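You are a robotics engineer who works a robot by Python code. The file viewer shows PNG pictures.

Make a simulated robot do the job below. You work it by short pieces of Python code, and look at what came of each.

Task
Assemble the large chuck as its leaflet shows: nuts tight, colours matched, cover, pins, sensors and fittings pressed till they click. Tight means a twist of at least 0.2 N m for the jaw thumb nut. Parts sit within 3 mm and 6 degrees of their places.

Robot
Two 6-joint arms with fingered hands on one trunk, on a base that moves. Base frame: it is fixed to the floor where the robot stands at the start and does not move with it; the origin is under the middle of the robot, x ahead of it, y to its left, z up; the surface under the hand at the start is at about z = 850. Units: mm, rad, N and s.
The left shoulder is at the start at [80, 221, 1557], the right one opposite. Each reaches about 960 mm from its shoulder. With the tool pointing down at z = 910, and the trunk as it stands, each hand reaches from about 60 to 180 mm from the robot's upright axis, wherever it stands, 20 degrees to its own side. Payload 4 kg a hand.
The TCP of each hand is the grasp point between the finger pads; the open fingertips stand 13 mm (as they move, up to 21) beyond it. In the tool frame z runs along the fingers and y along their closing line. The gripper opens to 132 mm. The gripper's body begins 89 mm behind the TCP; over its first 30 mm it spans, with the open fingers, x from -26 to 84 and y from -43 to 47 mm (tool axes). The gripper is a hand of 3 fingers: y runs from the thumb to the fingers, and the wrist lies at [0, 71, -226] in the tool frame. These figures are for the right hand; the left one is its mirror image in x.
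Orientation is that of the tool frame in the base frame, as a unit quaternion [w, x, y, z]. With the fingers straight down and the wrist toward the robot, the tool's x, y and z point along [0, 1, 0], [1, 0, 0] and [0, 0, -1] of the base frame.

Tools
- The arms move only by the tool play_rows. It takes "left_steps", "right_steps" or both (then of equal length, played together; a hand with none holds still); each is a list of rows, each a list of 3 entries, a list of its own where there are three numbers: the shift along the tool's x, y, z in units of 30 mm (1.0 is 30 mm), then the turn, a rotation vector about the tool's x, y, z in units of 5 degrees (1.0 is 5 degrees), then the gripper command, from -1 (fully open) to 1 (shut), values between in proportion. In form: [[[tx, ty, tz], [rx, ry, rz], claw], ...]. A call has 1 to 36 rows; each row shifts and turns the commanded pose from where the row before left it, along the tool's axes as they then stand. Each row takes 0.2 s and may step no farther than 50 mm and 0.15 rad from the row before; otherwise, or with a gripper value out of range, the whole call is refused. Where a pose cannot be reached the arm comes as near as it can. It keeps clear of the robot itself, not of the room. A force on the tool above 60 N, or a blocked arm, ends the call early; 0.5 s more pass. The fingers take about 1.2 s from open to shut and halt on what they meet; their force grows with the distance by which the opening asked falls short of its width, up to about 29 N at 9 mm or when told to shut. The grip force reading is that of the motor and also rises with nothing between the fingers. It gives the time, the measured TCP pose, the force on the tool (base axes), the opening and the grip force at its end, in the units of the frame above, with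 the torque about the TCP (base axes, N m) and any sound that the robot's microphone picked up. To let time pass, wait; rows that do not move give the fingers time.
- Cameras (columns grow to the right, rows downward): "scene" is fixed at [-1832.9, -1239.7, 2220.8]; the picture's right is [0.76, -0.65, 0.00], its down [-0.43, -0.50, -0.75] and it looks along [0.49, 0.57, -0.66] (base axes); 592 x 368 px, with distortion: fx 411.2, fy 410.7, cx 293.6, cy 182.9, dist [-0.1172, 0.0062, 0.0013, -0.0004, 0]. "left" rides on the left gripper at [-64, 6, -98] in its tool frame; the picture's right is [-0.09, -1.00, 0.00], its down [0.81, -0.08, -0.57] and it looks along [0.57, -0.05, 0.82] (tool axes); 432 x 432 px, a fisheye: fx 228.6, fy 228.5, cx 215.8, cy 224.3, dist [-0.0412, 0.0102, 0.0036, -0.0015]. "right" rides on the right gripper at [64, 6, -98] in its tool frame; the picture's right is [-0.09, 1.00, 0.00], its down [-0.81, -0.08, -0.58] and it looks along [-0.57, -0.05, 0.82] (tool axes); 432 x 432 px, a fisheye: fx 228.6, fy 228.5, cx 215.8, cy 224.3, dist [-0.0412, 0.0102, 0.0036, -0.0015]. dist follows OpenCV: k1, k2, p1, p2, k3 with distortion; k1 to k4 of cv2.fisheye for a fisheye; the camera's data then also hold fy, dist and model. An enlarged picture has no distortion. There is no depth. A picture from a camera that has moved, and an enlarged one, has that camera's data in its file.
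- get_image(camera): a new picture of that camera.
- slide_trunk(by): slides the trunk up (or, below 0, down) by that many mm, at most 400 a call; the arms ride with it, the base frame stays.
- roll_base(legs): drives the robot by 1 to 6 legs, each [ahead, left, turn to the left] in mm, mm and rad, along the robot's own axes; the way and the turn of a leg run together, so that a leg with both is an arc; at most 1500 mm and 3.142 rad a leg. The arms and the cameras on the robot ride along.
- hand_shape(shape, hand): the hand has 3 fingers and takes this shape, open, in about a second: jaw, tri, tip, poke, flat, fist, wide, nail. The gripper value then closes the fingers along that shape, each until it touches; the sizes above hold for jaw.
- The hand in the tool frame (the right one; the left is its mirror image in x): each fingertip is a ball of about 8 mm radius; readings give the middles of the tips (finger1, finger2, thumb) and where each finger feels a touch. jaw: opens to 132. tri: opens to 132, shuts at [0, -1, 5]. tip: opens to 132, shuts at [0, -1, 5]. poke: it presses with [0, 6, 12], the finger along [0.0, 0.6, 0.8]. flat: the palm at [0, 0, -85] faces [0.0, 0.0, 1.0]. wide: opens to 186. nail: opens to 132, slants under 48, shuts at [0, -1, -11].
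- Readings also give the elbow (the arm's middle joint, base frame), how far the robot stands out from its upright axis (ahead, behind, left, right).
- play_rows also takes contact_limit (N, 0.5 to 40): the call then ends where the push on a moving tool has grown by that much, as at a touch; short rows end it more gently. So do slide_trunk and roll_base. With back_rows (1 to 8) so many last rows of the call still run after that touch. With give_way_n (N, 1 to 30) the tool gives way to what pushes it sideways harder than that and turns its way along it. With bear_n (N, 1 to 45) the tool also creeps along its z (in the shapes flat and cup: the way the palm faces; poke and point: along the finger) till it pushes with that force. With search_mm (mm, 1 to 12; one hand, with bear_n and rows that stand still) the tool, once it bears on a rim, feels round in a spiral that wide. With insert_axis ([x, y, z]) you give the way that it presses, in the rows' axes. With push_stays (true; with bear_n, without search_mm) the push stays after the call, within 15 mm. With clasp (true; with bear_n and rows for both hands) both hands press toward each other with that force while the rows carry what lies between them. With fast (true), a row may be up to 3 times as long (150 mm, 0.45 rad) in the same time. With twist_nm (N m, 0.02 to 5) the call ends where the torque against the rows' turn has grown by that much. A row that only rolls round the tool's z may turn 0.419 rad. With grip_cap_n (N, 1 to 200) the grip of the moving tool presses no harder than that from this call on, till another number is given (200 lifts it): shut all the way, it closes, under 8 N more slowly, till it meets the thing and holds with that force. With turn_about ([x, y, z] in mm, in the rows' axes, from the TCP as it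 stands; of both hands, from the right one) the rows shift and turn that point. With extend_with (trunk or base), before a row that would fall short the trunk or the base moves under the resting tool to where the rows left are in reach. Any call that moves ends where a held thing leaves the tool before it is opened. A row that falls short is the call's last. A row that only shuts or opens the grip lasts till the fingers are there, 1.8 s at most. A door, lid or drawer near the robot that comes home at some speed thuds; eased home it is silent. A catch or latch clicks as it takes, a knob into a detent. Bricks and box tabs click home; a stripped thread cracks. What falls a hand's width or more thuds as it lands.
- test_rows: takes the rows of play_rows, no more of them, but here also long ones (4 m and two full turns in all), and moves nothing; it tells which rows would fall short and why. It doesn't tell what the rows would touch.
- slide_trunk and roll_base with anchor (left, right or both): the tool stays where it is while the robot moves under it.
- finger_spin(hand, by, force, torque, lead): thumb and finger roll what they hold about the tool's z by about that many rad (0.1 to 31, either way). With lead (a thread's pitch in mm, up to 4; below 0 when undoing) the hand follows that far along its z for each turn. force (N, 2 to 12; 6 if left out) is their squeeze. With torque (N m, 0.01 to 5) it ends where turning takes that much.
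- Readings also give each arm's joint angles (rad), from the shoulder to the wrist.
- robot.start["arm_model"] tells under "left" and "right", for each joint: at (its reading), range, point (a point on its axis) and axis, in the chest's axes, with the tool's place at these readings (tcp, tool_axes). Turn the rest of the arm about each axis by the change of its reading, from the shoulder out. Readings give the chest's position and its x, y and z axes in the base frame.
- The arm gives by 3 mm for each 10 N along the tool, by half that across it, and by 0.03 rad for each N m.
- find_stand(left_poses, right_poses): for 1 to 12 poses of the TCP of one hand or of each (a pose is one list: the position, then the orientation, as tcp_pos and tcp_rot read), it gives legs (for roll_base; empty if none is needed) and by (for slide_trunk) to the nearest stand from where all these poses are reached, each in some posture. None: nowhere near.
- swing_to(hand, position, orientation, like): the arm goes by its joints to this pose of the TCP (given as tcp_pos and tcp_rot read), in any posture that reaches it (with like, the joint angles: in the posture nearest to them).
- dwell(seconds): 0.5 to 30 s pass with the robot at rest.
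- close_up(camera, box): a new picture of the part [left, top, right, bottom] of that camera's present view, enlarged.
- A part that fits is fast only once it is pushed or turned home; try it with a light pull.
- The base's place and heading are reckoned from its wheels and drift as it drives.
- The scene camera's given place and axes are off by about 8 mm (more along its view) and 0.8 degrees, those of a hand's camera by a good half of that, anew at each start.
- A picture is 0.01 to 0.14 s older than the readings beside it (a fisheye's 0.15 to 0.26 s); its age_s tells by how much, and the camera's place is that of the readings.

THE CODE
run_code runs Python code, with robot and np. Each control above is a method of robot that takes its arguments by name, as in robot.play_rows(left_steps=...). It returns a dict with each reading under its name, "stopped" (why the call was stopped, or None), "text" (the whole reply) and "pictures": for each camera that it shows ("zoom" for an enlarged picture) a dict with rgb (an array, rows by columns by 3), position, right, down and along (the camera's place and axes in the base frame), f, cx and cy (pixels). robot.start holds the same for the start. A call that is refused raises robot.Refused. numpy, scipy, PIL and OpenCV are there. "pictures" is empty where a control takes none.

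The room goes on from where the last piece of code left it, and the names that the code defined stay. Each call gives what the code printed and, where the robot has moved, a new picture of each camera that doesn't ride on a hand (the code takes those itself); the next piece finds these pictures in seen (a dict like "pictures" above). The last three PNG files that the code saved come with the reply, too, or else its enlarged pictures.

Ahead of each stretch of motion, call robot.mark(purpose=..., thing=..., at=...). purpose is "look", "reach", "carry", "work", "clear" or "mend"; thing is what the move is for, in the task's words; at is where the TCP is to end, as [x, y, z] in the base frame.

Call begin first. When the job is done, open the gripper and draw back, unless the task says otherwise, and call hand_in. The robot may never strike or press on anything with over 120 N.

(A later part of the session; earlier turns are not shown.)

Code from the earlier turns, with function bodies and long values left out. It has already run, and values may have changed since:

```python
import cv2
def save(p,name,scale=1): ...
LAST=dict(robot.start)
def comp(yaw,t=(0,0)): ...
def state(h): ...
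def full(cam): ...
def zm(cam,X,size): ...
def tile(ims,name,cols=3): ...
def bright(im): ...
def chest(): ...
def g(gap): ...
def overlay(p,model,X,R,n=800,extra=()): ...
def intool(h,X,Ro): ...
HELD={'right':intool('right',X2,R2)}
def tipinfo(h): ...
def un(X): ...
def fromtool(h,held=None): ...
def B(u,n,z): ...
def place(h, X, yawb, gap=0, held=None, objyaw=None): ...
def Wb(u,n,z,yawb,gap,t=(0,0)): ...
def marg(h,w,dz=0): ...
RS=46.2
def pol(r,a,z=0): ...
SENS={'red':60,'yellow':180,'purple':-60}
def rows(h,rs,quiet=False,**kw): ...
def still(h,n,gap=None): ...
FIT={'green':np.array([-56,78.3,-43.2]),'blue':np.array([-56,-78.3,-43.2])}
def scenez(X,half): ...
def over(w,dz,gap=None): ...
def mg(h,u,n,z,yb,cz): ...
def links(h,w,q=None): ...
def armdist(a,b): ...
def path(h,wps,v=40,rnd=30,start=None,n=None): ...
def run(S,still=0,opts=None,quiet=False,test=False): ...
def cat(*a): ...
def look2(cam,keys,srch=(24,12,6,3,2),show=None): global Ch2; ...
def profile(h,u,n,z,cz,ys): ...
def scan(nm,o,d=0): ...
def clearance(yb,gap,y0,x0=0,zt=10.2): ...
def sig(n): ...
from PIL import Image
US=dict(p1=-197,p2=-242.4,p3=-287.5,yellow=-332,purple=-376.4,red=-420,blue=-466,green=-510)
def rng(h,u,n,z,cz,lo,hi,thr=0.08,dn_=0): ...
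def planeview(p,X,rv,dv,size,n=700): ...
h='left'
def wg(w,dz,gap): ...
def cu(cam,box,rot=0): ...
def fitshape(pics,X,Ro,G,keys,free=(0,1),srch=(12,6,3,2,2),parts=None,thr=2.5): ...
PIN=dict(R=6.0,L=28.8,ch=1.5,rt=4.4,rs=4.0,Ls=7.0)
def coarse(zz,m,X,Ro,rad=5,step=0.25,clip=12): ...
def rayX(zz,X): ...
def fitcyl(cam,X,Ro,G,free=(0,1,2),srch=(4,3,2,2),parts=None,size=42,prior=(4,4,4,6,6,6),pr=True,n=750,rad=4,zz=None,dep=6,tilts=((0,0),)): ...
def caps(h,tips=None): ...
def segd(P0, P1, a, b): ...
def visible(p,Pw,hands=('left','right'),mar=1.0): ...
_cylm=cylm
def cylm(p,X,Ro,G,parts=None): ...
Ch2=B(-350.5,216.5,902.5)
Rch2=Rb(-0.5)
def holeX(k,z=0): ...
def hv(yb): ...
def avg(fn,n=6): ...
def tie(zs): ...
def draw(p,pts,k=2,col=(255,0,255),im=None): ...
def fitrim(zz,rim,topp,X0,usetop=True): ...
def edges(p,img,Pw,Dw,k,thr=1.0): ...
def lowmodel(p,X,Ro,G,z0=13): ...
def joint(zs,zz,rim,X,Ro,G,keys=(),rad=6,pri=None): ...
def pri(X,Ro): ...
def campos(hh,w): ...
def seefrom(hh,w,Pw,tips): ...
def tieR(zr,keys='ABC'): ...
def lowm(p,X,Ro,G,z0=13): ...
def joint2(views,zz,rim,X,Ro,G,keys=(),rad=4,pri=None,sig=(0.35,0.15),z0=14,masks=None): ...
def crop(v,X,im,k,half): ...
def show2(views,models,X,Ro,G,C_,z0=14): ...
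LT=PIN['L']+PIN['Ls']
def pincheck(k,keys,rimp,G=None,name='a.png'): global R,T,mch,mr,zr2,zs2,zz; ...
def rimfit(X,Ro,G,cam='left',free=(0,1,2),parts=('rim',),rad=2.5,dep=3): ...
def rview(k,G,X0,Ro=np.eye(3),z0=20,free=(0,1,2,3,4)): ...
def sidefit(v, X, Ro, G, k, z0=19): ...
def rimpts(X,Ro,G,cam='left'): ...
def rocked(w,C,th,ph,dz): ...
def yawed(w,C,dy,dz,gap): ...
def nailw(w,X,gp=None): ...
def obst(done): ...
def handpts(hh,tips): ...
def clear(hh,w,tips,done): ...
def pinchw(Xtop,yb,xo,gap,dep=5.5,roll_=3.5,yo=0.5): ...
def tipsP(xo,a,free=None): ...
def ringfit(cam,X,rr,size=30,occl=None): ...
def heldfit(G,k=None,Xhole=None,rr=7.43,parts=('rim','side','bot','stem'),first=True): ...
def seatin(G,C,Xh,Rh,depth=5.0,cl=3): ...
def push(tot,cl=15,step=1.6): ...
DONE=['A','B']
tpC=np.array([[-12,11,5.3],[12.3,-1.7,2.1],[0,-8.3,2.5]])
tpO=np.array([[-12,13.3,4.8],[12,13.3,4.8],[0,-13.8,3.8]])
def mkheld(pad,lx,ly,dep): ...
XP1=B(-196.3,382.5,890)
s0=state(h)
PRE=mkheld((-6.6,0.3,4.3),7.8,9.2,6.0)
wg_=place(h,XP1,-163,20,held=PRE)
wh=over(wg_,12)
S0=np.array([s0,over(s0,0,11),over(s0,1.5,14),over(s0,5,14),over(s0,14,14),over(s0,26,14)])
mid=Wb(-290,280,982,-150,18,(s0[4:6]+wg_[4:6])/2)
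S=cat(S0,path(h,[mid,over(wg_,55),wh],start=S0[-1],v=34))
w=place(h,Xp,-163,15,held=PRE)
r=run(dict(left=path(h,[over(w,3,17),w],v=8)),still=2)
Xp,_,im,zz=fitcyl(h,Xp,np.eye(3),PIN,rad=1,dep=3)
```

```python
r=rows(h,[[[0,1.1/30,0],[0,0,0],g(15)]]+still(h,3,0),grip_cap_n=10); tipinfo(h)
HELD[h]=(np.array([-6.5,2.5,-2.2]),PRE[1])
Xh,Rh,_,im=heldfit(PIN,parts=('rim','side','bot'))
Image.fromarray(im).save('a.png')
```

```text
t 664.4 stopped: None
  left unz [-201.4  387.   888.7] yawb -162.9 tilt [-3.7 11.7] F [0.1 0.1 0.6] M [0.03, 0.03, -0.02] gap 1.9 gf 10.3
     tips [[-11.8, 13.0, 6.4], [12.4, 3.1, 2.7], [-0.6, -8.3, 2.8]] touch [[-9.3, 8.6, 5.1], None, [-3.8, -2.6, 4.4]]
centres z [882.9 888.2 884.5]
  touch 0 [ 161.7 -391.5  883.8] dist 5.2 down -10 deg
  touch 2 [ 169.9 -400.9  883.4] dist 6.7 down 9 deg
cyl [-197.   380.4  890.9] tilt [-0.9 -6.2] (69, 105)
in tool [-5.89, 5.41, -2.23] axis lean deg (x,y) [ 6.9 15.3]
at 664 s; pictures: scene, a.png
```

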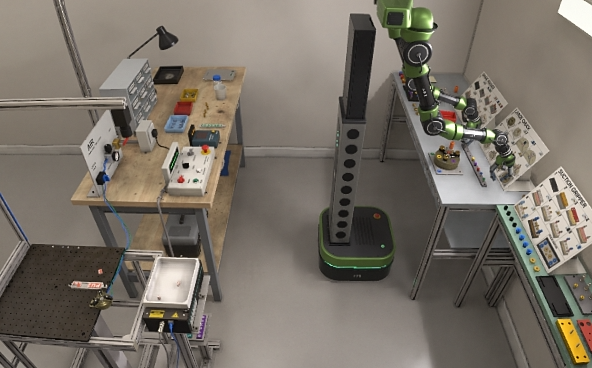

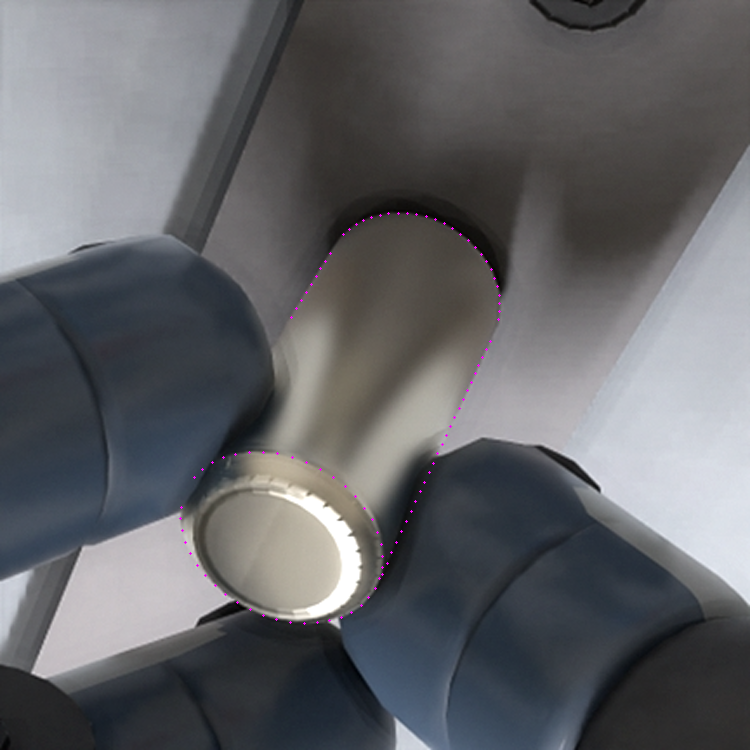

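```python
k='C'; tp=np.array(LAST[h+'_fingertips']); tpC=tp.copy(); tpC[1,1]=-1.7; tpO=np.array([[-12,14.3,4.8],[12,14.3,4.8],[0,-14.3,3.8]])
for yb in (-185,-178,-172,-166,-160):
    w_=over(place(h,holeX(k,28.8),yb),-1.8)
    print(yb,clear(h,w_,tpC,DONE),clear(h,w_,tpO,DONE),'marg',marg(h,w_)[0],'arms',round(armdist(links('left',w_),links('right',state('right')))))
```

```text
-185 (1.6, 'nutC') (0.2, 'nutC') marg 0.51 arms 187
-178 (4.3, 'nutC') (0.2, 'nutC') marg 0.65 arms 189
-172 (4.8, 'pinA') (0.2, 'nutC') marg 0.76 arms 189
-166 (1.8, 'pinA') (0.2, 'nutC') marg 0.75 arms 188
-160 (-1.2, 'pinA') (-2.2, 'pinA') marg 0.72 arms 187
at 664 s; pictures: none, as the robot has not moved
```

```python
robot.mark(purpose='carry',thing='steel pin',at=[float(x) for x in holeX(k,25)])
s0=state(h); s0[6]=0; ax=fromtool(h)[1][:,2]
def along(w,v,d): o=w.copy(); o[:3]+=v*d; return o
up=np.array([s0,along(s0,ax,2),along(s0,ax,6),along(s0,ax,12),over(along(s0,ax,14),12)])
w1=place(h,holeX(k,LT+8),-174)
wps=[place(h,B(-215,350,965),-166),place(h,B(-320,255,998),-171),over(w1,33),w1]
S=cat(up,path(h,wps,start=up[-1],v=32,rnd=14))
print([(clear(h,w_,tp,DONE),un(w_[:3]+comp(w_[3],w_[4:6])@(HELD[h][0]-HELD[h][1][:,2]*LT)).round().tolist()) for w_ in S[-7:]])
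run(dict(left=S,right=np.array([state('right')]*len(S))),still=3,test=True)
r=run(dict(left=S),still=3); tipinfo(h)
look2(h,['yellow','green','red'])
Xh,Rh,C,im=heldfit(PIN,Xhole=holeX(k))
Image.fromarray(im).save('a.png')
```

```text
[((60.3, 'nutA'), [-271.0, 300.0, 946.0]), ((46.2, 'nutA'), [-292.0, 280.0, 953.0]), ((36.3, 'pinA'), [-313.0, 261.0, 960.0]), ((29.0, 'pinA'), [-335.0, 241.0, 963.0]), ((28.3, 'pinA'), [-357.0, 222.0, 964.0]), ((20.6, 'pinA'), [-368.0, 211.0, 945.0]), ((14.5, 'pinA'), [-368.0, 211.0, 931.0])]
18 every row is in reach
left fingertips at the last pose, as now bent (base frame): [[-80.0, -407.0, 960.0], [-84.0, -433.0, 963.0], [-69.0, -429.0, 959.0]]
right fingertips at the last pose, as now bent (base frame): [[-64.0, -695.0, 928.0], [-42.0, -684.0, 928.0], [-36.0, -723.0, 929.0]]
arm distance [363, 362, 362, 361, 360, 356, 350, 334, 311, 289, 267, 244, 221, 198, 187, 188, 188, 188, 188]
left [0.52, 0.52, 0.52, 0.51, 0.5, 0.47, 0.42, 0.43, 0.47, 0.5, 0.54, 0.58, 0.63, 0.66, 0.7, 0.71, 0.71, 0.71, 0.71]
right [0.37, 0.37, 0.37, 0.37, 0.37, 0.37, 0.37, 0.37, 0.37, 0.37, 0.37, 0.37, 0.37, 0.37, 0.37, 0.37, 0.37, 0.37, 0.37]
t 668.3 stopped: None
  left unz [-373.7  214.9  964.1] yawb -174.3 tilt [ 3.  16.5] F [-0.1  0.3 -0.4] M [-0.01, -0.02, -0.01] gap 1.9 gf 10.3
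     tips [[-11.8, 13.0, 6.4], [12.4, 3.1, 2.7], [-0.6, -8.3, 2.8]] touch [[-8.8, 7.4, 4.0], None, [-2.9, -1.9, 3.3]]
     miss left [-0.  -1.5 -0.6] [-0.3  0.1 -0.4]
centres z [960.  963.8 959.2]
  touch 0 [ -77.7 -412.8  961.2] dist 6.8 down -10 deg
  touch 2 [ -73.4 -422.9  960.1] dist 6.8 down -8 deg
chuck [-350.2  219.7  901.6] (59, 405)
cyl [-368.4  209.5  966.6] tilt [0.3 0.3] (67, 116)
in tool [-5.6, 5.48, -1.85] axis lean deg (x,y) [ 6.5 14.7]
ring vs model [-0.1  0.1  0. ] (47, 57) tip off hole [-0.6 -1.8  8.8]
at 668 s; pictures: scene, a.png
```

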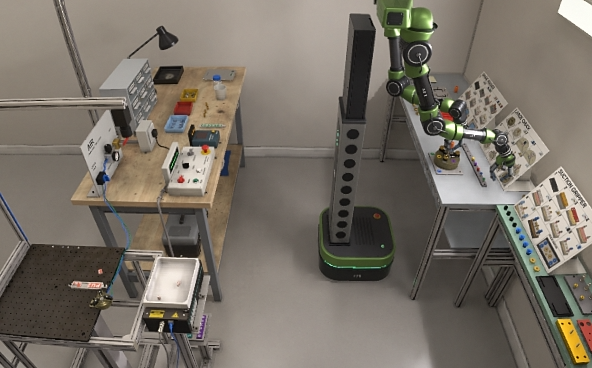

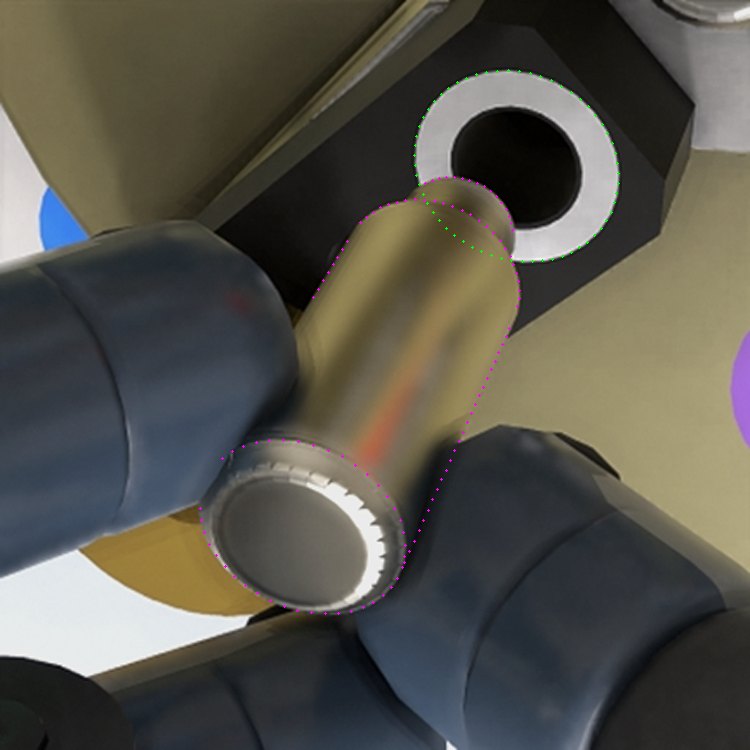

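```python
w=place(h,C+[0,0,LT+1.8],-174)
r=run(dict(left=path(h,[over(w,3),w],n=3)),still=2)
look2(h,['yellow','green','red'])
Xh,Rh,C,im=heldfit(PIN,Xhole=holeX(k),first=False)
zq=zm('right',holeX(k,4),70)
tile([im,cv2.resize(bright(zq['rgb']),(750,750),interpolation=cv2.INTER_CUBIC)],'a.png',2)
```

```text
t 669.4 stopped: None
  left unz [-374.4  218.5  956.6] yawb -173.8 tilt [ 2.7 16.1] F [ 0.3  0.2 -0.1] M [-0.02, 0.03, -0.03] gap 2.2 gf 9.8
     tips [[-11.8, 13.0, 6.4], [12.6, 2.0, 3.3], [0.1, -7.7, 3.7]] touch [[-9.4, 8.3, 4.7], None, [-2.9, -2.7, 3.4]]
     miss left [-1.1  2.  -0.6] [ 0.2 -0.2  0.1]
chuck [-351.2  220.1  902. ] (64, 405)
cyl [-369.5  213.3  958.7] tilt [-0.3  0.6] (65, 111)
in tool [-5.26, 5.13, -1.5] axis lean deg (x,y) [ 7.  14.1]
ring vs model [-0.1  0.1  0. ] (43, 47) tip off hole [-0.4  1.5  0.5]
at 669 s; pictures: scene, a.png
```

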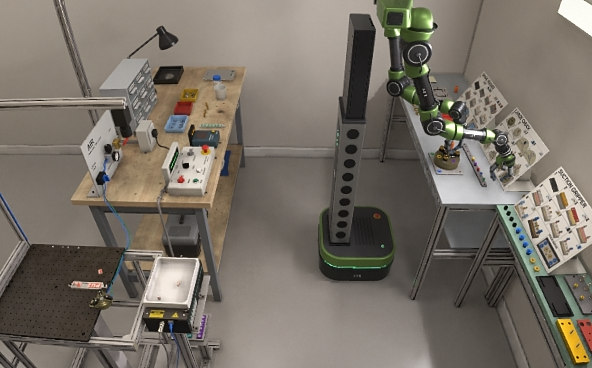

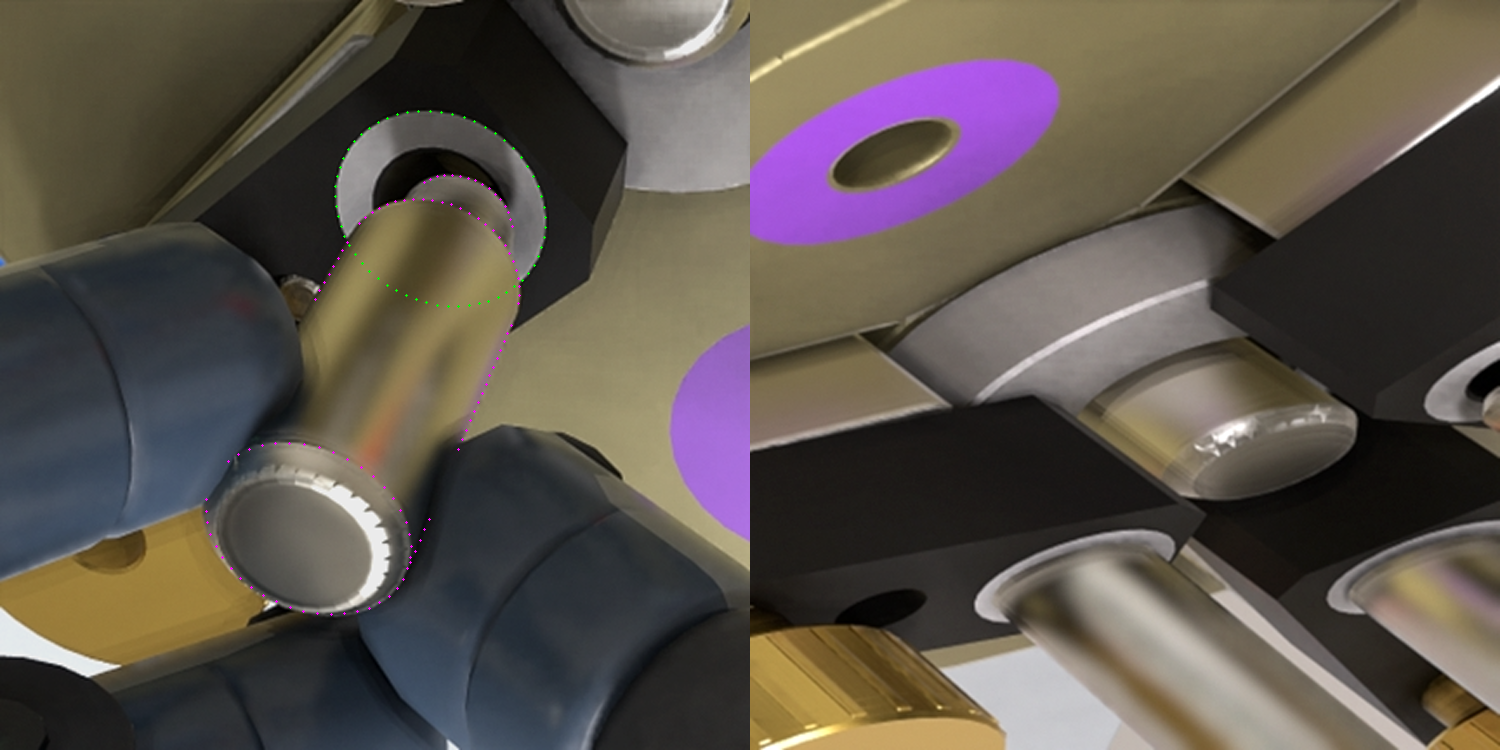

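```python
def seatin(G,C,Xh,Rh,depth=5.0,cl=3):
    s0=state(h); s0[6]=0; d=Xh-Rh[:,2]*(G['L']+G['Ls'])-C
    w=s0.copy(); w[:2]-=d[:2]; w[2]-=min(0.8,max(0,d[2]-1.5)); tot=d[2]+depth-(s0[2]-w[2]); n=int(np.ceil(tot/1.8))
    r=run({h:np.array([s0,w]+([w] if d[2]<1.5 else [])+[over(w,-tot*(i+1)/n) for i in range(n)])},still=2,opts=dict(contact_limit=cl))
    print(r.get('heard'),'down %.1f of %.1f to the mouth'%(s0[2]-state(h)[2],d[2])); return r
r=seatin(PIN,C,Xh,Rh)
look2(h,['yellow','green','red'])
Xh,Rh,C,im=heldfit(PIN,Xhole=holeX(k),first=False,parts=('rim','side','bot'))
Image.fromarray(im).save('a.png')
```

```text
t 671.3 stopped: stopped in row 7 (left hand): the force on the tool changed by as much as was asked; the commanded pose now lies on the row's line, as far along as the tool got
  left unz [-373.6  216.6  953.4] yawb -173.8 tilt [ 2.6 16.1] F [-0.3  0.7  0.1] M [-0.01, -0.01, -0.02] gap 1.7 gf 10.0
     tips [[-11.5, 11.7, 5.7], [12.6, 2.0, 3.3], [0.1, -7.7, 3.7]] touch [[-9.8, 8.2, 5.0], None, [-2.9, -2.8, 4.8]]
     miss left [ 0.4 -0.4  2.3] [-0.  -0.1  0. ]
None down 3.2 of 0.5 to the mouth
chuck [-351.2  220.2  901.7] (63, 405)
cyl [-367.7  211.9  956.3] tilt [2.2 1.1] (66, 91)
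in tool [-6.05, 4.73, -2.5] axis lean deg (x,y) [ 4.7 13.4]
ring vs model [ 0.2 -0.2  0. ] (39, 44) tip off hole [-0.4 -0.  -1.7]
at 671 s; pictures: scene, a.png
```

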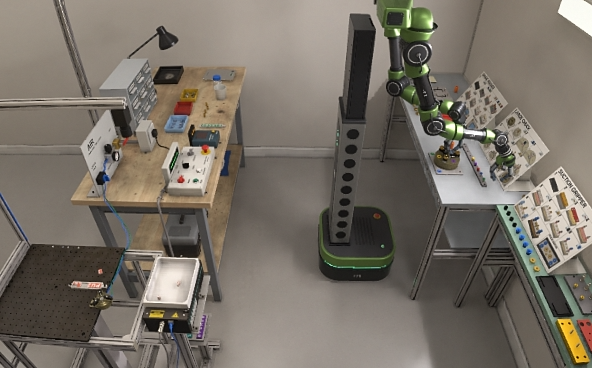

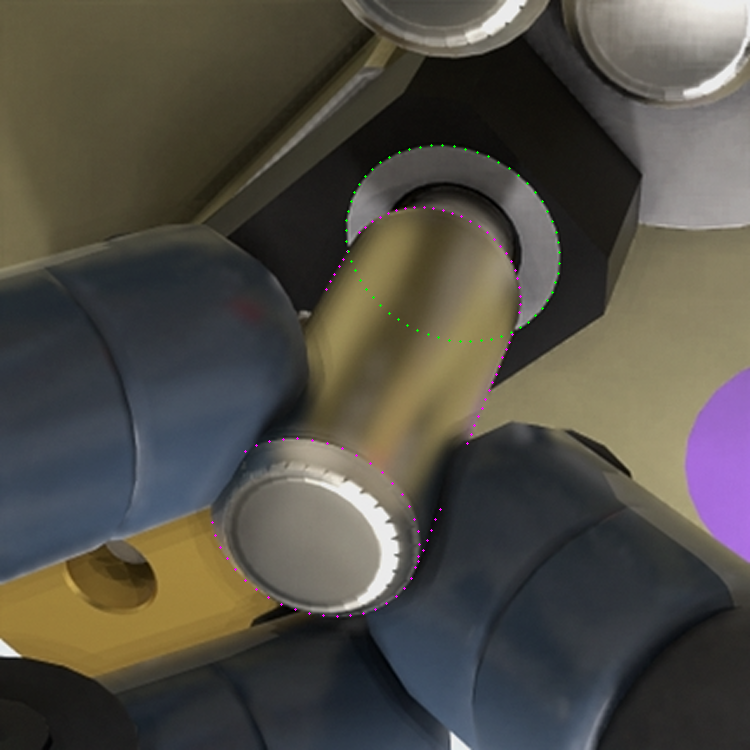

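```python
robot.mark(purpose='work',thing='steel pin',at=[float(x) for x in holeX(k,25)])
def push(tot,cl=15,step=1.6,cap=24,lat=(0,0,0)):
    s0=state(h); s0[6]=0; n=int(np.ceil(tot/step)); w=s0.copy(); w[:3]+=lat
    r=run({h:np.array([s0,s0,w]+[over(w,-tot*(i+1)/n) for i in range(n)])},still=2,opts=dict(contact_limit=cl,grip_cap_n=cap)); print('heard',r.get('heard'),'down %.1f'%(s0[2]-state(h)[2])); tipinfo(h); return r
r=push(11.5,lat=B(-0.6,-0.2,0))
look2(h,['yellow','green','red'])
Xh,Rh,C,im=heldfit(PIN,Xhole=holeX(k),first=True,parts=('rim','side','bot'))
Image.fromarray(im).save('a.png'); save(scenez(holeX('C',15),9),'b.png',2)
```

```text
t 674.0 stopped: None
  > heard: snap
  left unz [-374.8  216.7  946.1] yawb -173.8 tilt [ 2.6 16.2] F [ 0.6 -0.9  8.7] M [0.08, -0.03, 0.01] gap 1.5 gf 23.4
     tips [[-12.5, 12.9, 4.6], [10.9, -1.8, 0.8], [-0.5, -6.6, 3.3]] touch [[-7.6, 9.1, 4.6], None, [-1.1, -2.2, 2.8]]
     miss left [-0.6  0.3  4.2] [0.1 0.  0. ]
heard snap down 7.3
centres z [943.5 946.1 941.2]
  touch 0 [ -79.4 -414.9  943.1] dist 6.2 down 4 deg
  touch 2 [ -73.4 -426.6  942.7] dist 4.5 down -20 deg
chuck [-350.8  219.6  902.4] (72, 405)
cyl [-369.4  211.2  950.6] tilt [-1.2  1. ] (66, 95)
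in tool [-5.48, 5.96, -3.75] axis lean deg (x,y) [ 8.  13.8]
ring vs model [ 0.3 -0.1  0. ] (33, 44) tip off hole [-0.6 -0.2 -8.2]
at 674 s; pictures: scene, a.png, b.png
```

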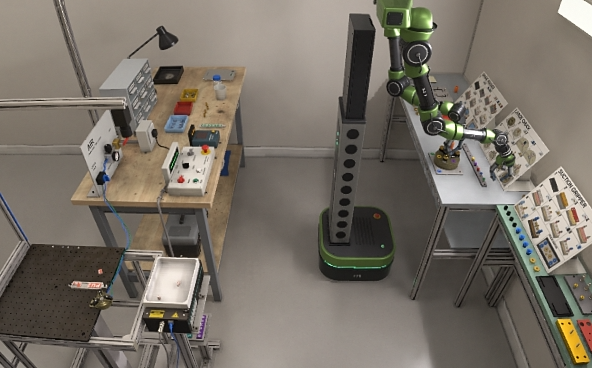

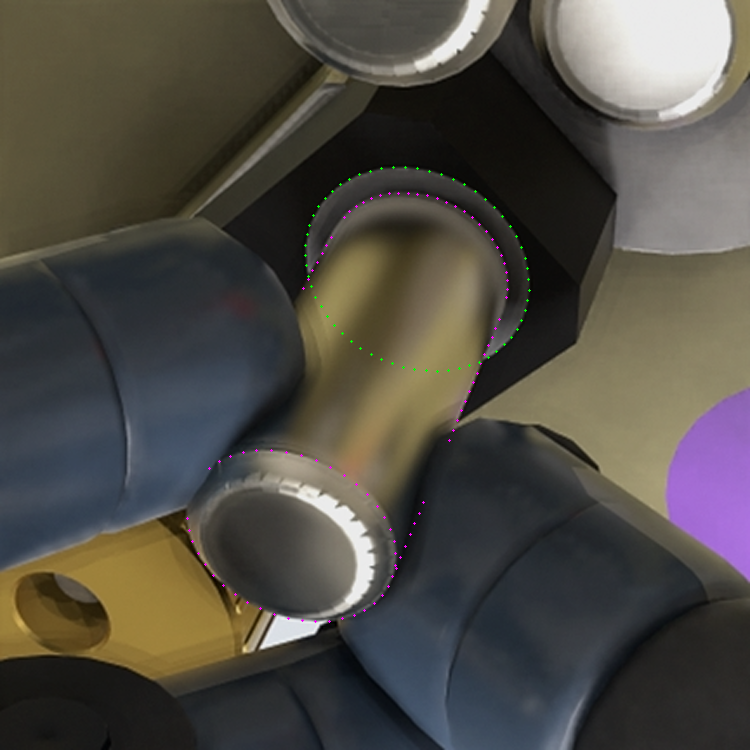

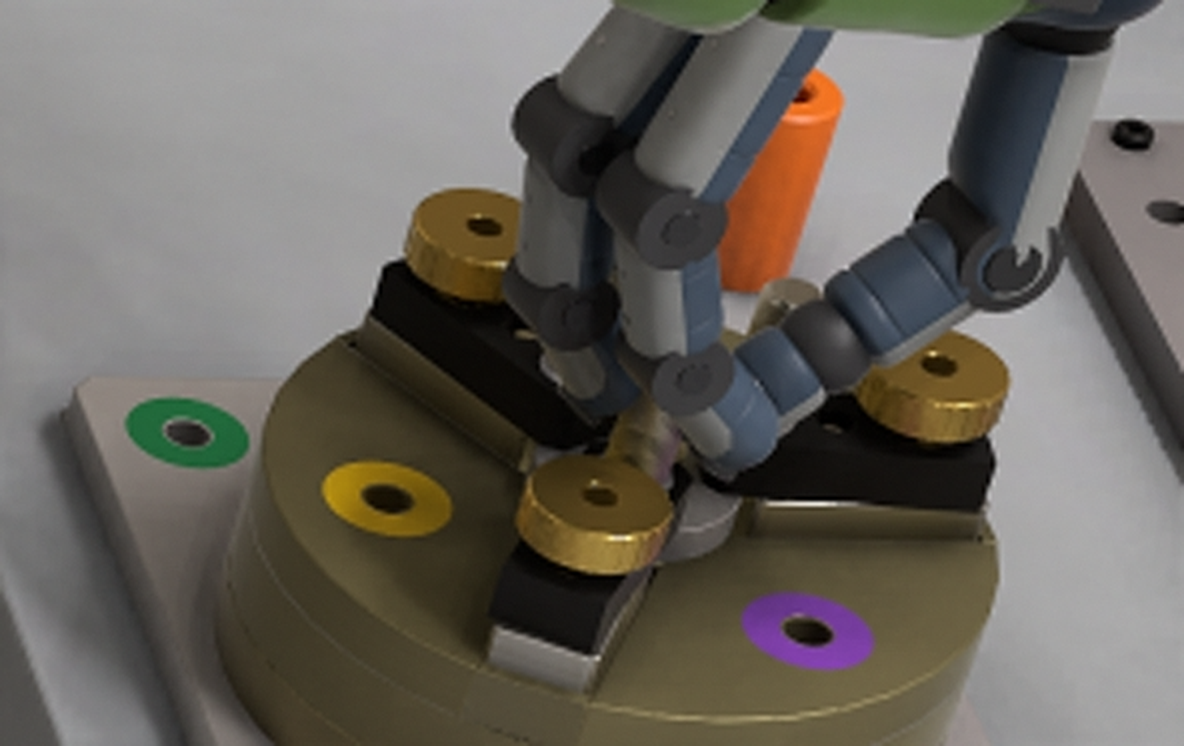

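```python
DONE=['A','B','C']
ZR=861.3
ims=[]
for nm in ('yellow','purple','red','blue','green'):
    zq=zm('left',B(US[nm]+1,381.5,ZR+10),40); ims.append(cv2.resize(bright(zq['rgb']),(520,520),interpolation=cv2.INTER_CUBIC))
ims.append(cv2.resize(full('left')['rgb'],(520,520)))
tile(ims,'a.png',3)
def geom(hh,t_,dep=7.5,far=False):
    sg=(-1 if hh=='left' else 1)*(-1 if far else 1)
    hd=mkheld((sg*7.3,2.0,4.3),sg*(1.4-0.85*t_),6.5+0.53*t_,dep)
    tc=np.array([[sg*12,12,5],[-sg*12,-1.7,1.5],[0,-8.3,2.8]]); to=np.array([[sg*12,15,4.8],[-sg*12,15,4.8],[0,-15,3.8]]); tm=(tc+to)/2
    return hd,tc,tm,to
def sensX(nm,z=0): return Ch2+Rch2@(np.r_[pol(RS,SENS[nm])[:2],z] if nm in SENS else FIT[nm]+[0,0,z])
def scanp(nm,H_,hands=('left','right'),ts=(-10,0,10,20,30),done=None,top=6):
    out=[]
    for hh in hands:
        for t_ in ts:
            hd,tc,tm,to=geom(hh,t_)
            for yb in (range(-210,-59,10) if hh=='left' else range(60,211,10)):
                w_=place(hh,sensX(nm,H_),yb,held=hd); cs=[clear(hh,w_,tt,done or DONE) for tt in (tc,tm,to)]; c=min(cs)
                if c[0]>-1: out.append((c[0],hh,t_,yb,c[1],w_))
    out.sort(key=lambda x:-x[0]); n=0
    for o in out:
        mgn=marg(o[1],o[5])[0]
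        if mgn>0.1: print(nm,o[:5],'marg',mgn); n+=1
        if n>=top: break
for nm in ('purple','yellow','red'):
    for hh in ('left','right'): scanp(nm,20,(hh,),top=5)
```

```text
purple (-0.7, 'left', 0, -150, 'body') marg 0.67
purple (-0.9, 'left', 0, -140, 'nutA') marg 0.58
red (-0.7, 'right', 0, 140, 'body') marg 0.62
red (-0.7, 'right', 0, 150, 'body') marg 0.71
at 674 s; pictures: a.png
```

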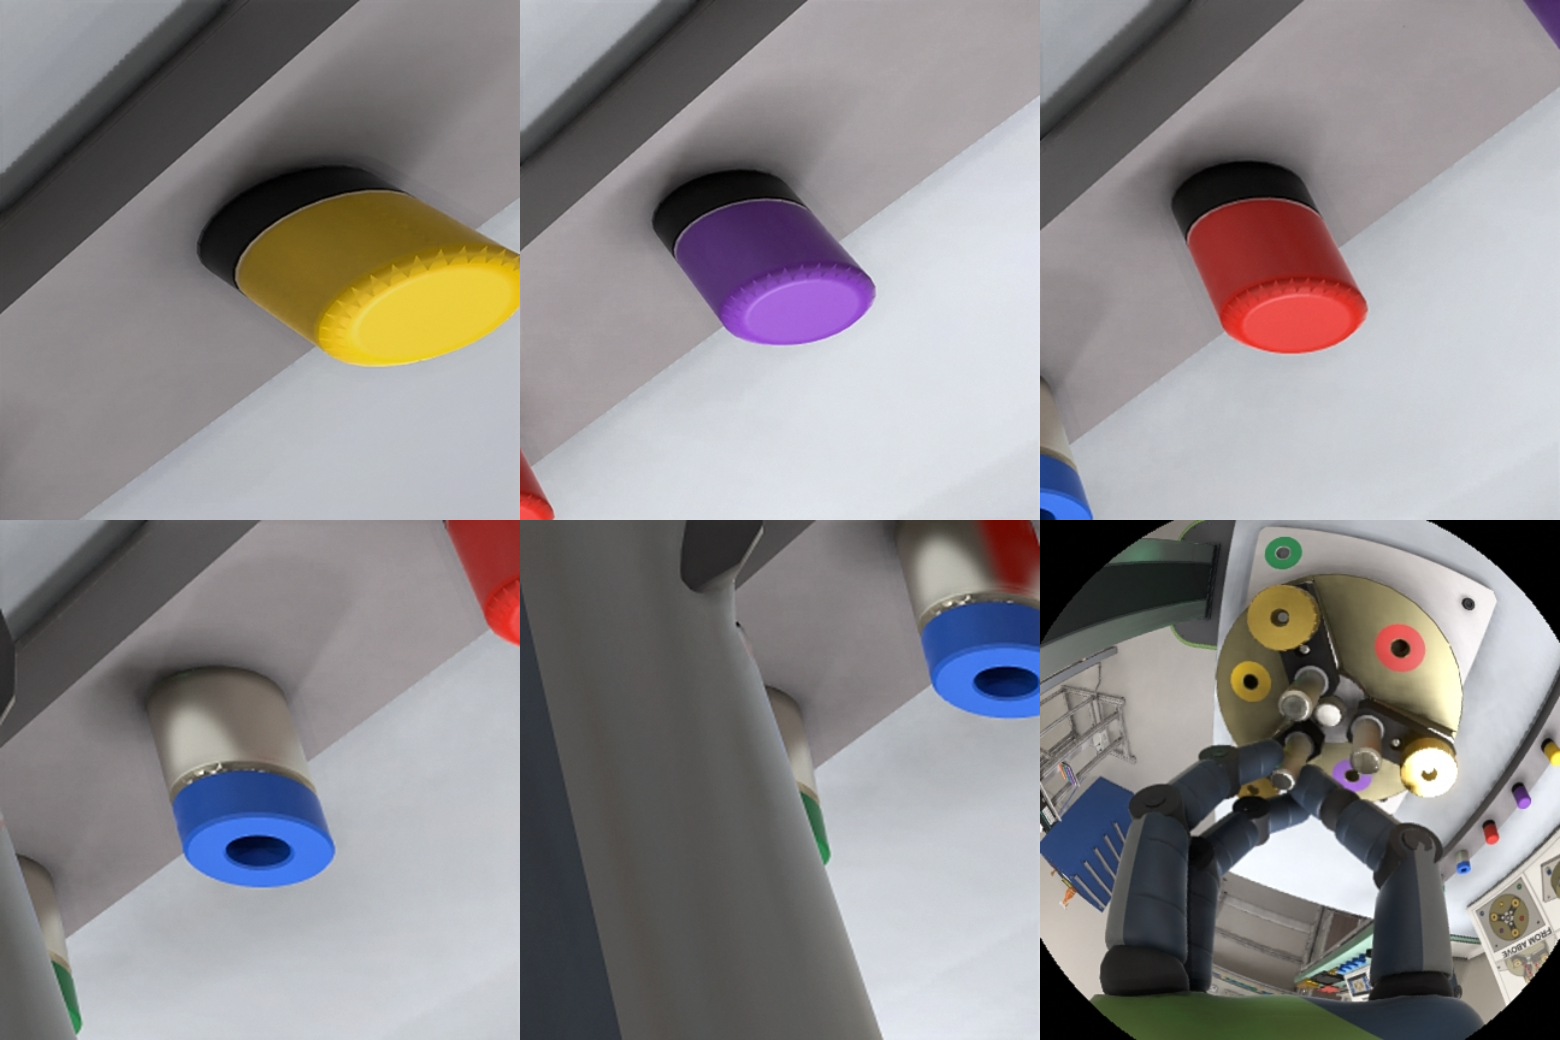

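```python
SEN=dict(R=6.5,L=20.0,ch=1.5,rt=4.8,rs=3.85,Ls=7.3); FTG=dict(R=7.0,L=23.0,ch=0.3,rt=6.7,rs=3.85,Ls=7.3)
ims=[]; RACK={}
for nm in ('purple','red','blue'):
    G0=SEN if nm in SENS else FTG; parts=('rimfar','side','bot')
    zq=zm('left',B(US[nm]+1,381.5,ZR+10),40); best=None
    for L_ in np.arange(16,27,1.):
        for R_ in (6,6.5,7,7.5):
            G1=dict(G0,L=L_,R=R_); X=B(US[nm]+1,381.5,ZR+L_); X1,s=coarse(zq,_cylm(zq,X,np.eye(3),G1,parts),X,np.eye(3),rad=5,step=0.35,clip=30)
            if best is None or s>best[0]: best=(s,X1,G1)
    _,X1,G1=best; o=np.array(zq['position']); X1=o+(X1-o)*(ZR+G1['L']-o[2])/(X1[2]-o[2]); zq['t']=-1
    X1,_,G1,n_=fitshape([zq],X1,np.eye(3),G1,['R','L'],srch=(5,3,2,2),parts=parts)
    sc_=(ZR-o[2])/(X1[2]-G1['L']-o[2]); X1=o+(X1-o)*sc_; G1['R']*=sc_; G1['L']*=sc_
    print(nm,un(X1),{k_:round(float(v),2) for k_,v in G1.items()},n_); RACK[nm]=X1; ims.append(overlay(zq,_cylm(zq,X1,np.eye(3),G1,parts),X1,np.eye(3),520))
tile(ims,'a.png',3)
```

```text
purple [-375.6  382.9  880.7] {'R': 6.51, 'L': 19.43, 'ch': 1.5, 'rt': 4.8, 'rs': 3.85, 'Ls': 7.3} (65, 80)
red [-421.1  382.5  880.8] {'R': 6.5, 'L': 19.46, 'ch': 1.5, 'rt': 4.8, 'rs': 3.85, 'Ls': 7.3} (53, 82)
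blue [-468.1  383.4  880.1] {'R': 7.08, 'L': 18.84, 'ch': 0.3, 'rt': 6.7, 'rs': 3.85, 'Ls': 7.3} (41, 82)
at 674 s; pictures: a.png
```

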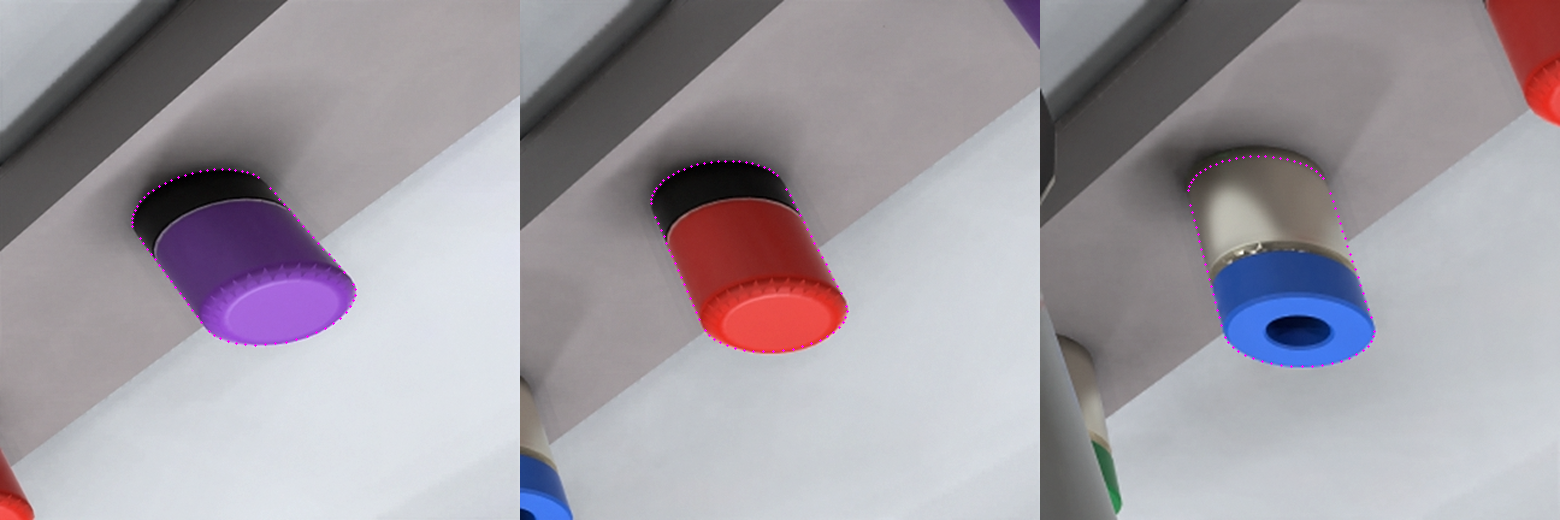

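```python
SEN.update(L=19.45)
_obst=obst
def clear2(hh,w,tipsets,done):
    global obst
    obst=lambda d:[o for o in _obst(d) if o[3]!='body']
    c=min(clear(hh,w,tt,done) for tt in tipsets); obst=_obst
    zb=99
    for tt in tipsets:
        P,Rr=handpts(hh,tt); Pc=(w[:3]+P@comp(w[3],w[4:6]).T-Ch2)@Rch2; m_=np.linalg.norm(Pc[:,:2],axis=1)<69.5
        if m_.any(): zb=min(zb,(Pc[m_,2]-Rr[m_]).min())
    return c,round(float(zb),1)
def geom(hh,t_,dep=6.5,far=False,l0=6.5):
    sg=(-1 if hh=='left' else 1)*(-1 if far else 1)
    hd=mkheld((sg*7.0,2.0,4.3),sg*(0.25*l0-0.85*t_),l0+0.53*t_,dep)
    tc=np.array([[sg*12,12.5,5],[-sg*12,-1.7,1.5],[0,-8.8,2.8]]); to=np.array([[sg*12,15.3,4.8],[-sg*12,15.3,4.8],[0,-15.3,3.8]]); tm=(tc+to)/2
    return hd,(tc,tm,to)
def scanp(nm,H_,hh,far=False,ts=(-30,-20,-10,0,10,20,30),done=None,top=5):
    out=[]
    for t_ in ts:
        hd,tps=geom(hh,t_,far=far)
        for yb in (range(-220,-49,10) if hh=='left' else range(50,221,10)):
            w_=place(hh,sensX(nm,H_),yb,held=hd); c,zb=clear2(hh,w_,tps,done or DONE)
            if c[0]>-2.5: out.append((c[0],t_,yb,c[1],zb,w_))
    out.sort(key=lambda x:-x[0]); n=0
    for o in out:
        mgn=marg(hh,o[5])[0]
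        if mgn>0.05: print(nm,hh,'far' if far else 'near',o[:5],'marg',mgn); n+=1
        if n>=top: break
for nm in ('purple','yellow','red'):
    for hh in ('left','right'):
        for far in (False,True): scanp(nm,19.45,hh,far,top=4)
```

```text
purple left near (7.6, -20, -140, 'nutC', -6.2) marg 0.38
purple left near (3.5, -10, -140, 'nutA', -1.0) marg 0.51
purple left near (2.6, -20, -150, 'nutC', -6.2) marg 0.56
purple left near (1.3, -10, -150, 'nutC', -1.8) marg 0.59
purple left far (1.5, 30, -180, 'jawC', -2.8) marg 0.35
purple left far (1.3, 30, -190, 'jawA', -2.8) marg 0.51
purple left far (-0.4, 30, -200, 'jawA', -2.8) marg 0.39
purple left far (-1.0, 30, -220, 'jawA', -2.8) marg 0.06
purple right near (1.9, 20, 90, 'nutA', -2.2) marg 0.54
purple right near (1.3, 30, 170, 'jawA', -2.8) marg 0.19
purple right near (1.2, 30, 70, 'pinA', -2.8) marg 0.55
purple right near (0.9, 20, 50, 'pinA', -2.2) marg 0.21
purple right far (8.9, -30, 220, 'nutC', -10.2) marg 0.77
purple right far (7.6, -20, 220, 'nutC', -6.2) marg 0.65
purple right far (3.5, -10, 220, 'nutA', -1.0) marg 0.52
purple right far (3.4, -30, 210, 'nutC', -10.2) marg 0.65
yellow left near (1.8, 30, -60, 'jawC', -2.8) marg 0.25
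yellow left near (1.1, 30, -50, 'jawB', -2.8) marg 0.18
yellow left near (-0.0, 20, -50, 'pinC', -2.2) marg 0.1
yellow left near (-0.1, 30, -70, 'jawC', -2.8) marg 0.33
yellow left far (8.2, -30, -100, 'nutC', -10.2) marg 0.14
yellow left far (7.0, -20, -100, 'nutC', -6.2) marg 0.16
yellow left far (6.5, -30, -110, 'nutB', -10.2) marg 0.26
yellow left far (3.9, -10, -100, 'nutB', -1.0) marg 0.17
yellow right near (1.5, 30, 60, 'jawB', -2.8) marg 0.34
yellow right near (1.3, 30, 50, 'jawC', -2.8) marg 0.25
yellow right near (-0.3, 30, 70, 'jawB', -2.8) marg 0.44
yellow right near (-1.0, 30, 80, 'jawB', -2.8) marg 0.55
yellow right far (8.7, -30, 100, 'nutB', -10.2) marg 0.24
yellow right far (7.4, -20, 100, 'nutB', -6.2) marg 0.27
yellow right far (6.0, -30, 110, 'nutC', -10.2) marg 0.39
yellow right far (3.4, -10, 100, 'nutC', -1.0) marg 0.27
red left near (1.8, 30, -180, 'jawB', -2.8) marg 0.25
red left near (1.1, 30, -170, 'jawA', -2.8) marg 0.46
red left near (0.7, 30, -120, 'pinB', -2.8) marg 0.9
red left near (0.6, 20, -100, 'pinA', -2.2) marg 0.53
red left far (8.4, -30, -220, 'nutB', -10.2) marg 0.6
red left far (7.2, -20, -220, 'nutB', -6.2) marg 0.41
red left far (4.4, -10, -220, 'nutA', -1.0) marg 0.24
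red left far (3.0, -30, -210, 'nutB', -10.2) marg 0.42
red right near (8.4, -30, 140, 'nutB', -10.2) marg 0.42
red right near (7.2, -20, 140, 'nutB', -6.2) marg 0.45
red right near (6.9, -30, 130, 'nutA', -10.2) marg 0.39
red right near (4.4, -10, 140, 'nutA', -1.0) marg 0.52
red right far (1.8, 30, 180, 'jawB', -2.8) marg 0.47
red right far (1.1, 30, 190, 'jawA', -2.8) marg 0.33
red right far (0.3, 20, 190, 'pinB', -2.2) marg 0.31
red right far (-0.1, 30, 170, 'jawB', -2.8) marg 0.6
at 674 s; pictures: none, as the robot has not moved
```

```python
for nm,hh,far,ybs in (('purple','left',False,(-150,-145,-140,-135)),('red','right',False,(135,140,145,150)),('yellow','left',True,(-112,-107,-102,-97)),('yellow','right',True,(97,102,107))):
    for t_ in (-4,-8,-12):
        hd,tps=geom(hh,t_,far=far); o=[]
        for yb in ybs:
            w_=place(hh,sensX(nm,19.45),yb,held=hd); o.append((yb,clear2(hh,w_,tps[:1],DONE),clear2(hh,w_,tps,DONE),marg(hh,w_)[0]))
        print(nm,hh,t_,o)
FTG.update(L=19.8)
D2=DONE+['red','yellow','purple']
for nm in ('blue','green'):
    for hh in ('left','right'):
        out=[]
        for t_ in (-8,0,8,16):
            hd,tps=geom(hh,t_)
            for yb in (range(-200,-89,10) if hh=='left' else range(90,201,10)):
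                w_=place(hh,sensX(nm,19.8),yb,held=hd); c=min(clear(hh,w_,tt,D2) for tt in tps)
                if c[0]>1.5: out.append((c,t_,yb,marg(hh,w_)[0]))
        out.sort(key=lambda x:-x[0][0]); print(nm,hh,out[:8])
RACK.update(yellow=B(-330.8,382.8,880.7),green=B(-512.5,383.4,881),blue=B(-467,383,881))
for nm in ('yellow','purple','red','blue','green'):
    print(nm,'L',[(yb,mg('left',*un(RACK[nm]),yb,chest()[0][2])) for yb in (-180,-160,-140,-120)],'R',[(yb,mg('right',*un(RACK[nm]),yb,chest()[0][2])) for yb in (110,130,150,170)])
```

```text
purple left -4 [(-150, ((2.2, 'nutC'), 1.2), ((0.6, 'nutC'), -0.3), 0.63), (-145, ((4.0, 'nutC'), 1.2), ((2.7, 'nutC'), -0.3), 0.59), (-140, ((2.9, 'nutA'), 1.2), ((0.7, 'nutA'), -0.3), 0.55), (-135, ((0.2, 'nutA'), 1.2), ((-2.6, 'nutA'), -0.3), 0.51)]
purple left -8 [(-150, ((2.6, 'nutC'), 1.0), ((1.1, 'nutC'), -0.9), 0.6), (-145, ((4.6, 'nutC'), 1.0), ((3.4, 'nutC'), -0.3), 0.56), (-140, ((5.0, 'nutA'), 1.0), ((2.5, 'nutA'), -0.3), 0.52), (-135, ((2.2, 'nutA'), 1.0), ((-0.7, 'nutA'), -0.3), 0.48)]
purple left -12 [(-150, ((2.9, 'nutC'), 0.6), ((1.6, 'nutC'), -2.6), 0.58), (-145, ((5.2, 'nutC'), 0.6), ((4.0, 'nutC'), -2.6), 0.54), (-140, ((6.9, 'nutA'), 0.6), ((4.4, 'nutA'), -2.6), 0.51), (-135, ((4.1, 'nutA'), 0.6), ((1.3, 'nutA'), -1.7), 0.47)]
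red right -4 [(135, ((1.0, 'nutA'), 1.2), ((-1.6, 'nutA'), -0.3), 0.53), (140, ((3.8, 'nutA'), 1.2), ((1.7, 'nutA'), -0.3), 0.58), (145, ((3.7, 'nutB'), 1.2), ((2.3, 'nutB'), -0.3), 0.62), (150, ((2.0, 'nutB'), 1.2), ((0.3, 'nutB'), -0.3), 0.67)]
red right -8 [(135, ((3.0, 'nutA'), 1.0), ((0.3, 'nutA'), -0.3), 0.5), (140, ((5.8, 'nutA'), 1.0), ((3.5, 'nutA'), -0.3), 0.54), (145, ((4.2, 'nutB'), 1.0), ((3.0, 'nutB'), -0.3), 0.59), (150, ((2.3, 'nutB'), 1.0), ((0.7, 'nutB'), -0.9), 0.63)]
red right -12 [(135, ((5.0, 'nutA'), 0.6), ((2.2, 'nutA'), -1.7), 0.46), (140, ((7.1, 'nutB'), 0.6), ((5.3, 'nutA'), -2.6), 0.51), (145, ((4.8, 'nutB'), 0.6), ((3.6, 'nutB'), -2.6), 0.55), (150, ((2.6, 'nutB'), 0.6), ((1.2, 'nutB'), -2.6), 0.6)]
yellow left -4 [(-112, ((-2.7, 'nutB'), 1.2), ((-6.3, 'nutB'), -0.3), 0.27), (-107, ((-0.5, 'nutB'), 1.2), ((-3.4, 'nutB'), -0.3), 0.23), (-102, ((2.2, 'nutB'), 1.2), ((-0.2, 'nutB'), -0.3), 0.19), (-97, ((4.2, 'nutC'), 1.2), ((3.0, 'nutC'), -0.3), 0.15)]
yellow left -8 [(-112, ((-0.8, 'nutB'), 1.0), ((-4.4, 'nutB'), -0.3), 0.28), (-107, ((1.6, 'nutB'), 1.0), ((-1.5, 'nutB'), -0.3), 0.24), (-102, ((4.3, 'nutB'), 1.0), ((1.7, 'nutB'), -0.3), 0.19), (-97, ((4.8, 'nutC'), 1.0), ((3.7, 'nutC'), -0.3), 0.15)]
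yellow left -12 [(-112, ((1.0, 'nutB'), 0.6), ((-2.5, 'nutB'), -1.7), 0.29), (-107, ((3.5, 'nutB'), 0.6), ((0.4, 'nutB'), -1.7), 0.24), (-102, ((6.2, 'nutB'), 0.6), ((3.6, 'nutB'), -1.7), 0.19), (-97, ((5.5, 'nutC'), 0.6), ((4.4, 'nutC'), -2.6), 0.14)]
yellow right -4 [(97, ((4.6, 'nutC'), 1.2), ((2.5, 'nutC'), -0.3), 0.23), (102, ((1.7, 'nutC'), 1.2), ((-0.8, 'nutC'), -0.3), 0.27), (107, ((-0.9, 'nutC'), 1.2), ((-3.9, 'nutC'), -0.3), 0.32)]
yellow right -8 [(97, ((5.2, 'nutB'), 1.0), ((4.1, 'nutB'), -0.3), 0.23), (102, ((3.8, 'nutC'), 1.0), ((1.1, 'nutC'), -0.3), 0.28), (107, ((1.1, 'nutC'), 1.0), ((-2.0, 'nutC'), -0.3), 0.34)]
yellow right -12 [(97, ((5.9, 'nutB'), 0.6), ((4.8, 'nutB'), -2.6), 0.24), (102, ((5.8, 'nutC'), 0.6), ((3.0, 'nutC'), -1.7), 0.29), (107, ((3.1, 'nutC'), 0.6), ((-0.1, 'nutC'), -1.7), 0.35)]
blue left [((18.8, 'body'), 0, -200, 0.64), ((18.8, 'body'), 8, -200, 0.52), ((18.7, 'body'), -8, -200, 0.75), ((18.3, 'body'), -8, -190, 0.85), ((16.7, 'body'), 16, -200, 0.39), ((15.9, 'body'), 0, -190, 0.84), ((12.3, 'body'), -8, -180, 0.84), ((12.2, 'body'), 8, -190, 0.74)]
blue right [((1.7, 'body'), 16, 170, 0.29), ((1.6, 'body'), 16, 140, 0.89)]
green left [((1.6, 'body'), 16, -170, 0.66), ((1.6, 'body'), 16, -150, 0.97)]
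green right [((18.9, 'body'), -8, 190, 0.75), ((18.6, 'body'), 0, 200, 0.42), ((18.5, 'body'), -8, 200, 0.56), ((18.5, 'body'), 8, 200, 0.28), ((17.4, 'body'), 16, 200, 0.15), ((16.6, 'body'), 0, 190, 0.63), ((13.0, 'body'), -8, 180, 0.9), ((13.0, 'body'), 8, 190, 0.51)]
yellow L [(-180, 0.71), (-160, 0.6), (-140, -9), (-120, -9)] R [(110, -9), (130, 0.5), (150, 0.72), (170, 0.79)]
purple L [(-180, 0.51), (-160, -9), (-140, -9), (-120, -9)] R [(110, 0.43), (130, 0.69), (150, 0.84), (170, 0.66)]
red L [(-180, -9), (-160, -9), (-140, -9), (-120, -9)] R [(110, 0.63), (130, 0.81), (150, 0.93), (170, 0.52)]
blue L [(-180, -9), (-160, -9), (-140, -9), (-120, -9)] R [(110, 0.73), (130, 0.88), (150, 0.88), (170, 0.37)]
green L [(-180, -9), (-160, -9), (-140, -9), (-120, -9)] R [(110, 0.79), (130, 0.93), (150, 0.77), (170, 0.22)]
at 674 s; pictures: none, as the robot has not moved
```

```python
def pre(hh,t_,far=False,dep=4.8,l0=3.5):
    sg=(-1 if hh=='left' else 1)*(-1 if far else 1)
    return mkheld((sg*6.3,0.8,4.3),sg*(0.25*l0-0.85*t_),l0+0.53*t_,dep)
def mshift(hh,w,du,dn_,dz): w=w.copy(); w[:3]-=B(du,dn_,0); return marg(hh,w,dz)[0]
jobs=[('purple','left',False,-8,(-180,-165,-150),-143),('yellow','left',True,-8,(-170,-150,-130),-99),('yellow','right',True,-8,(130,150),99),('red','right',False,-8,(140,),142),('blue','right',True,0,(150,),155),('green','right',False,0,(160,),190)]
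for du,dn_,dz in ((0,0,0),(0,0,-40),(0,0,-70),(-50,0,0),(-50,20,0),(0,40,0)):
    print(du,dn_,dz)
    for nm,hh,far,t_,ybs,yb in jobs:
        hd=geom(hh,t_,far=far)[0]
        print('    ',nm,hh,'rack',[mshift(hh,place(hh,RACK[nm],y_,held=pre(hh,t_,far)),du,dn_,dz) for y_ in ybs],'chuck',[mshift(hh,over(place(hh,sensX(nm,19.5),yb,held=hd),z_),du,dn_,dz) for z_ in (0,55)])
```

```text
0 0 0
     purple left rack [-9, -9, -9] chuck [0.55, 0.4]
     yellow left rack [0.82, 0.75, 0.59] chuck [0.16, 0.03]
     yellow right rack [0.79, 0.9] chuck [0.25, 0.12]
     red right rack [0.63] chuck [0.56, 0.43]
     blue right rack [0.8] chuck [0.86, 0.73]
     green right rack [0.49] chuck [0.64, 0.56]
0 0 -40
     purple left rack [0.63, 0.33, -9] chuck [0.44, 0.3]
     yellow left rack [0.79, 0.98, 0.79] chuck [0.06, -0.07]
     yellow right rack [0.82, 1.05] chuck [0.16, 0.03]
     red right rack [0.84] chuck [0.46, 0.34]
     blue right rack [0.72] chuck [0.78, 0.61]
     green right rack [0.42] chuck [0.58, 0.51]
0 0 -70
     purple left rack [0.73, 0.65, 0.35] chuck [0.36, 0.24]
     yellow left rack [0.73, 0.93, 0.71] chuck [-0.01, -0.13]
     yellow right rack [0.75, 0.96] chuck [0.09, -0.04]
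     red right rack [0.76] chuck [0.39, 0.27]
     blue right rack [0.67] chuck [0.68, 0.52]
     green right rack [0.38] chuck [0.54, 0.48]
-50 0 0
     purple left rack [0.57, -9, -9] chuck [0.54, 0.4]
     yellow left rack [0.74, 0.9, 0.79] chuck [0.2, 0.06]
     yellow right rack [0.59, 0.75] chuck [0.2, 0.07]
     red right rack [0.4] chuck [0.54, 0.4]
     blue right rack [0.92] chuck [0.92, 0.78]
     green right rack [0.63] chuck [0.74, 0.65]
-50 20 0
     purple left rack [0.72, 0.54, -9] chuck [0.51, 0.37]
     yellow left rack [0.74, 0.99, 0.89] chuck [0.17, 0.04]
     yellow right rack [0.73, 0.86] chuck [0.17, 0.04]
     red right rack [0.62] chuck [0.51, 0.37]
     blue right rack [0.91] chuck [0.91, 0.74]
     green right rack [0.62] chuck [0.78, 0.69]
0 40 0
     purple left rack [0.6, 0.27, -9] chuck [0.47, 0.33]
     yellow left rack [0.9, 0.96, 0.83] chuck [0.11, -0.03]
     yellow right rack [0.86, 1.07] chuck [0.21, 0.08]
     red right rack [0.88] chuck [0.5, 0.37]
     blue right rack [0.78] chuck [0.8, 0.66]
     green right rack [0.47] chuck [0.73, 0.65]
at 674 s; pictures: none, as the robot has not moved
```

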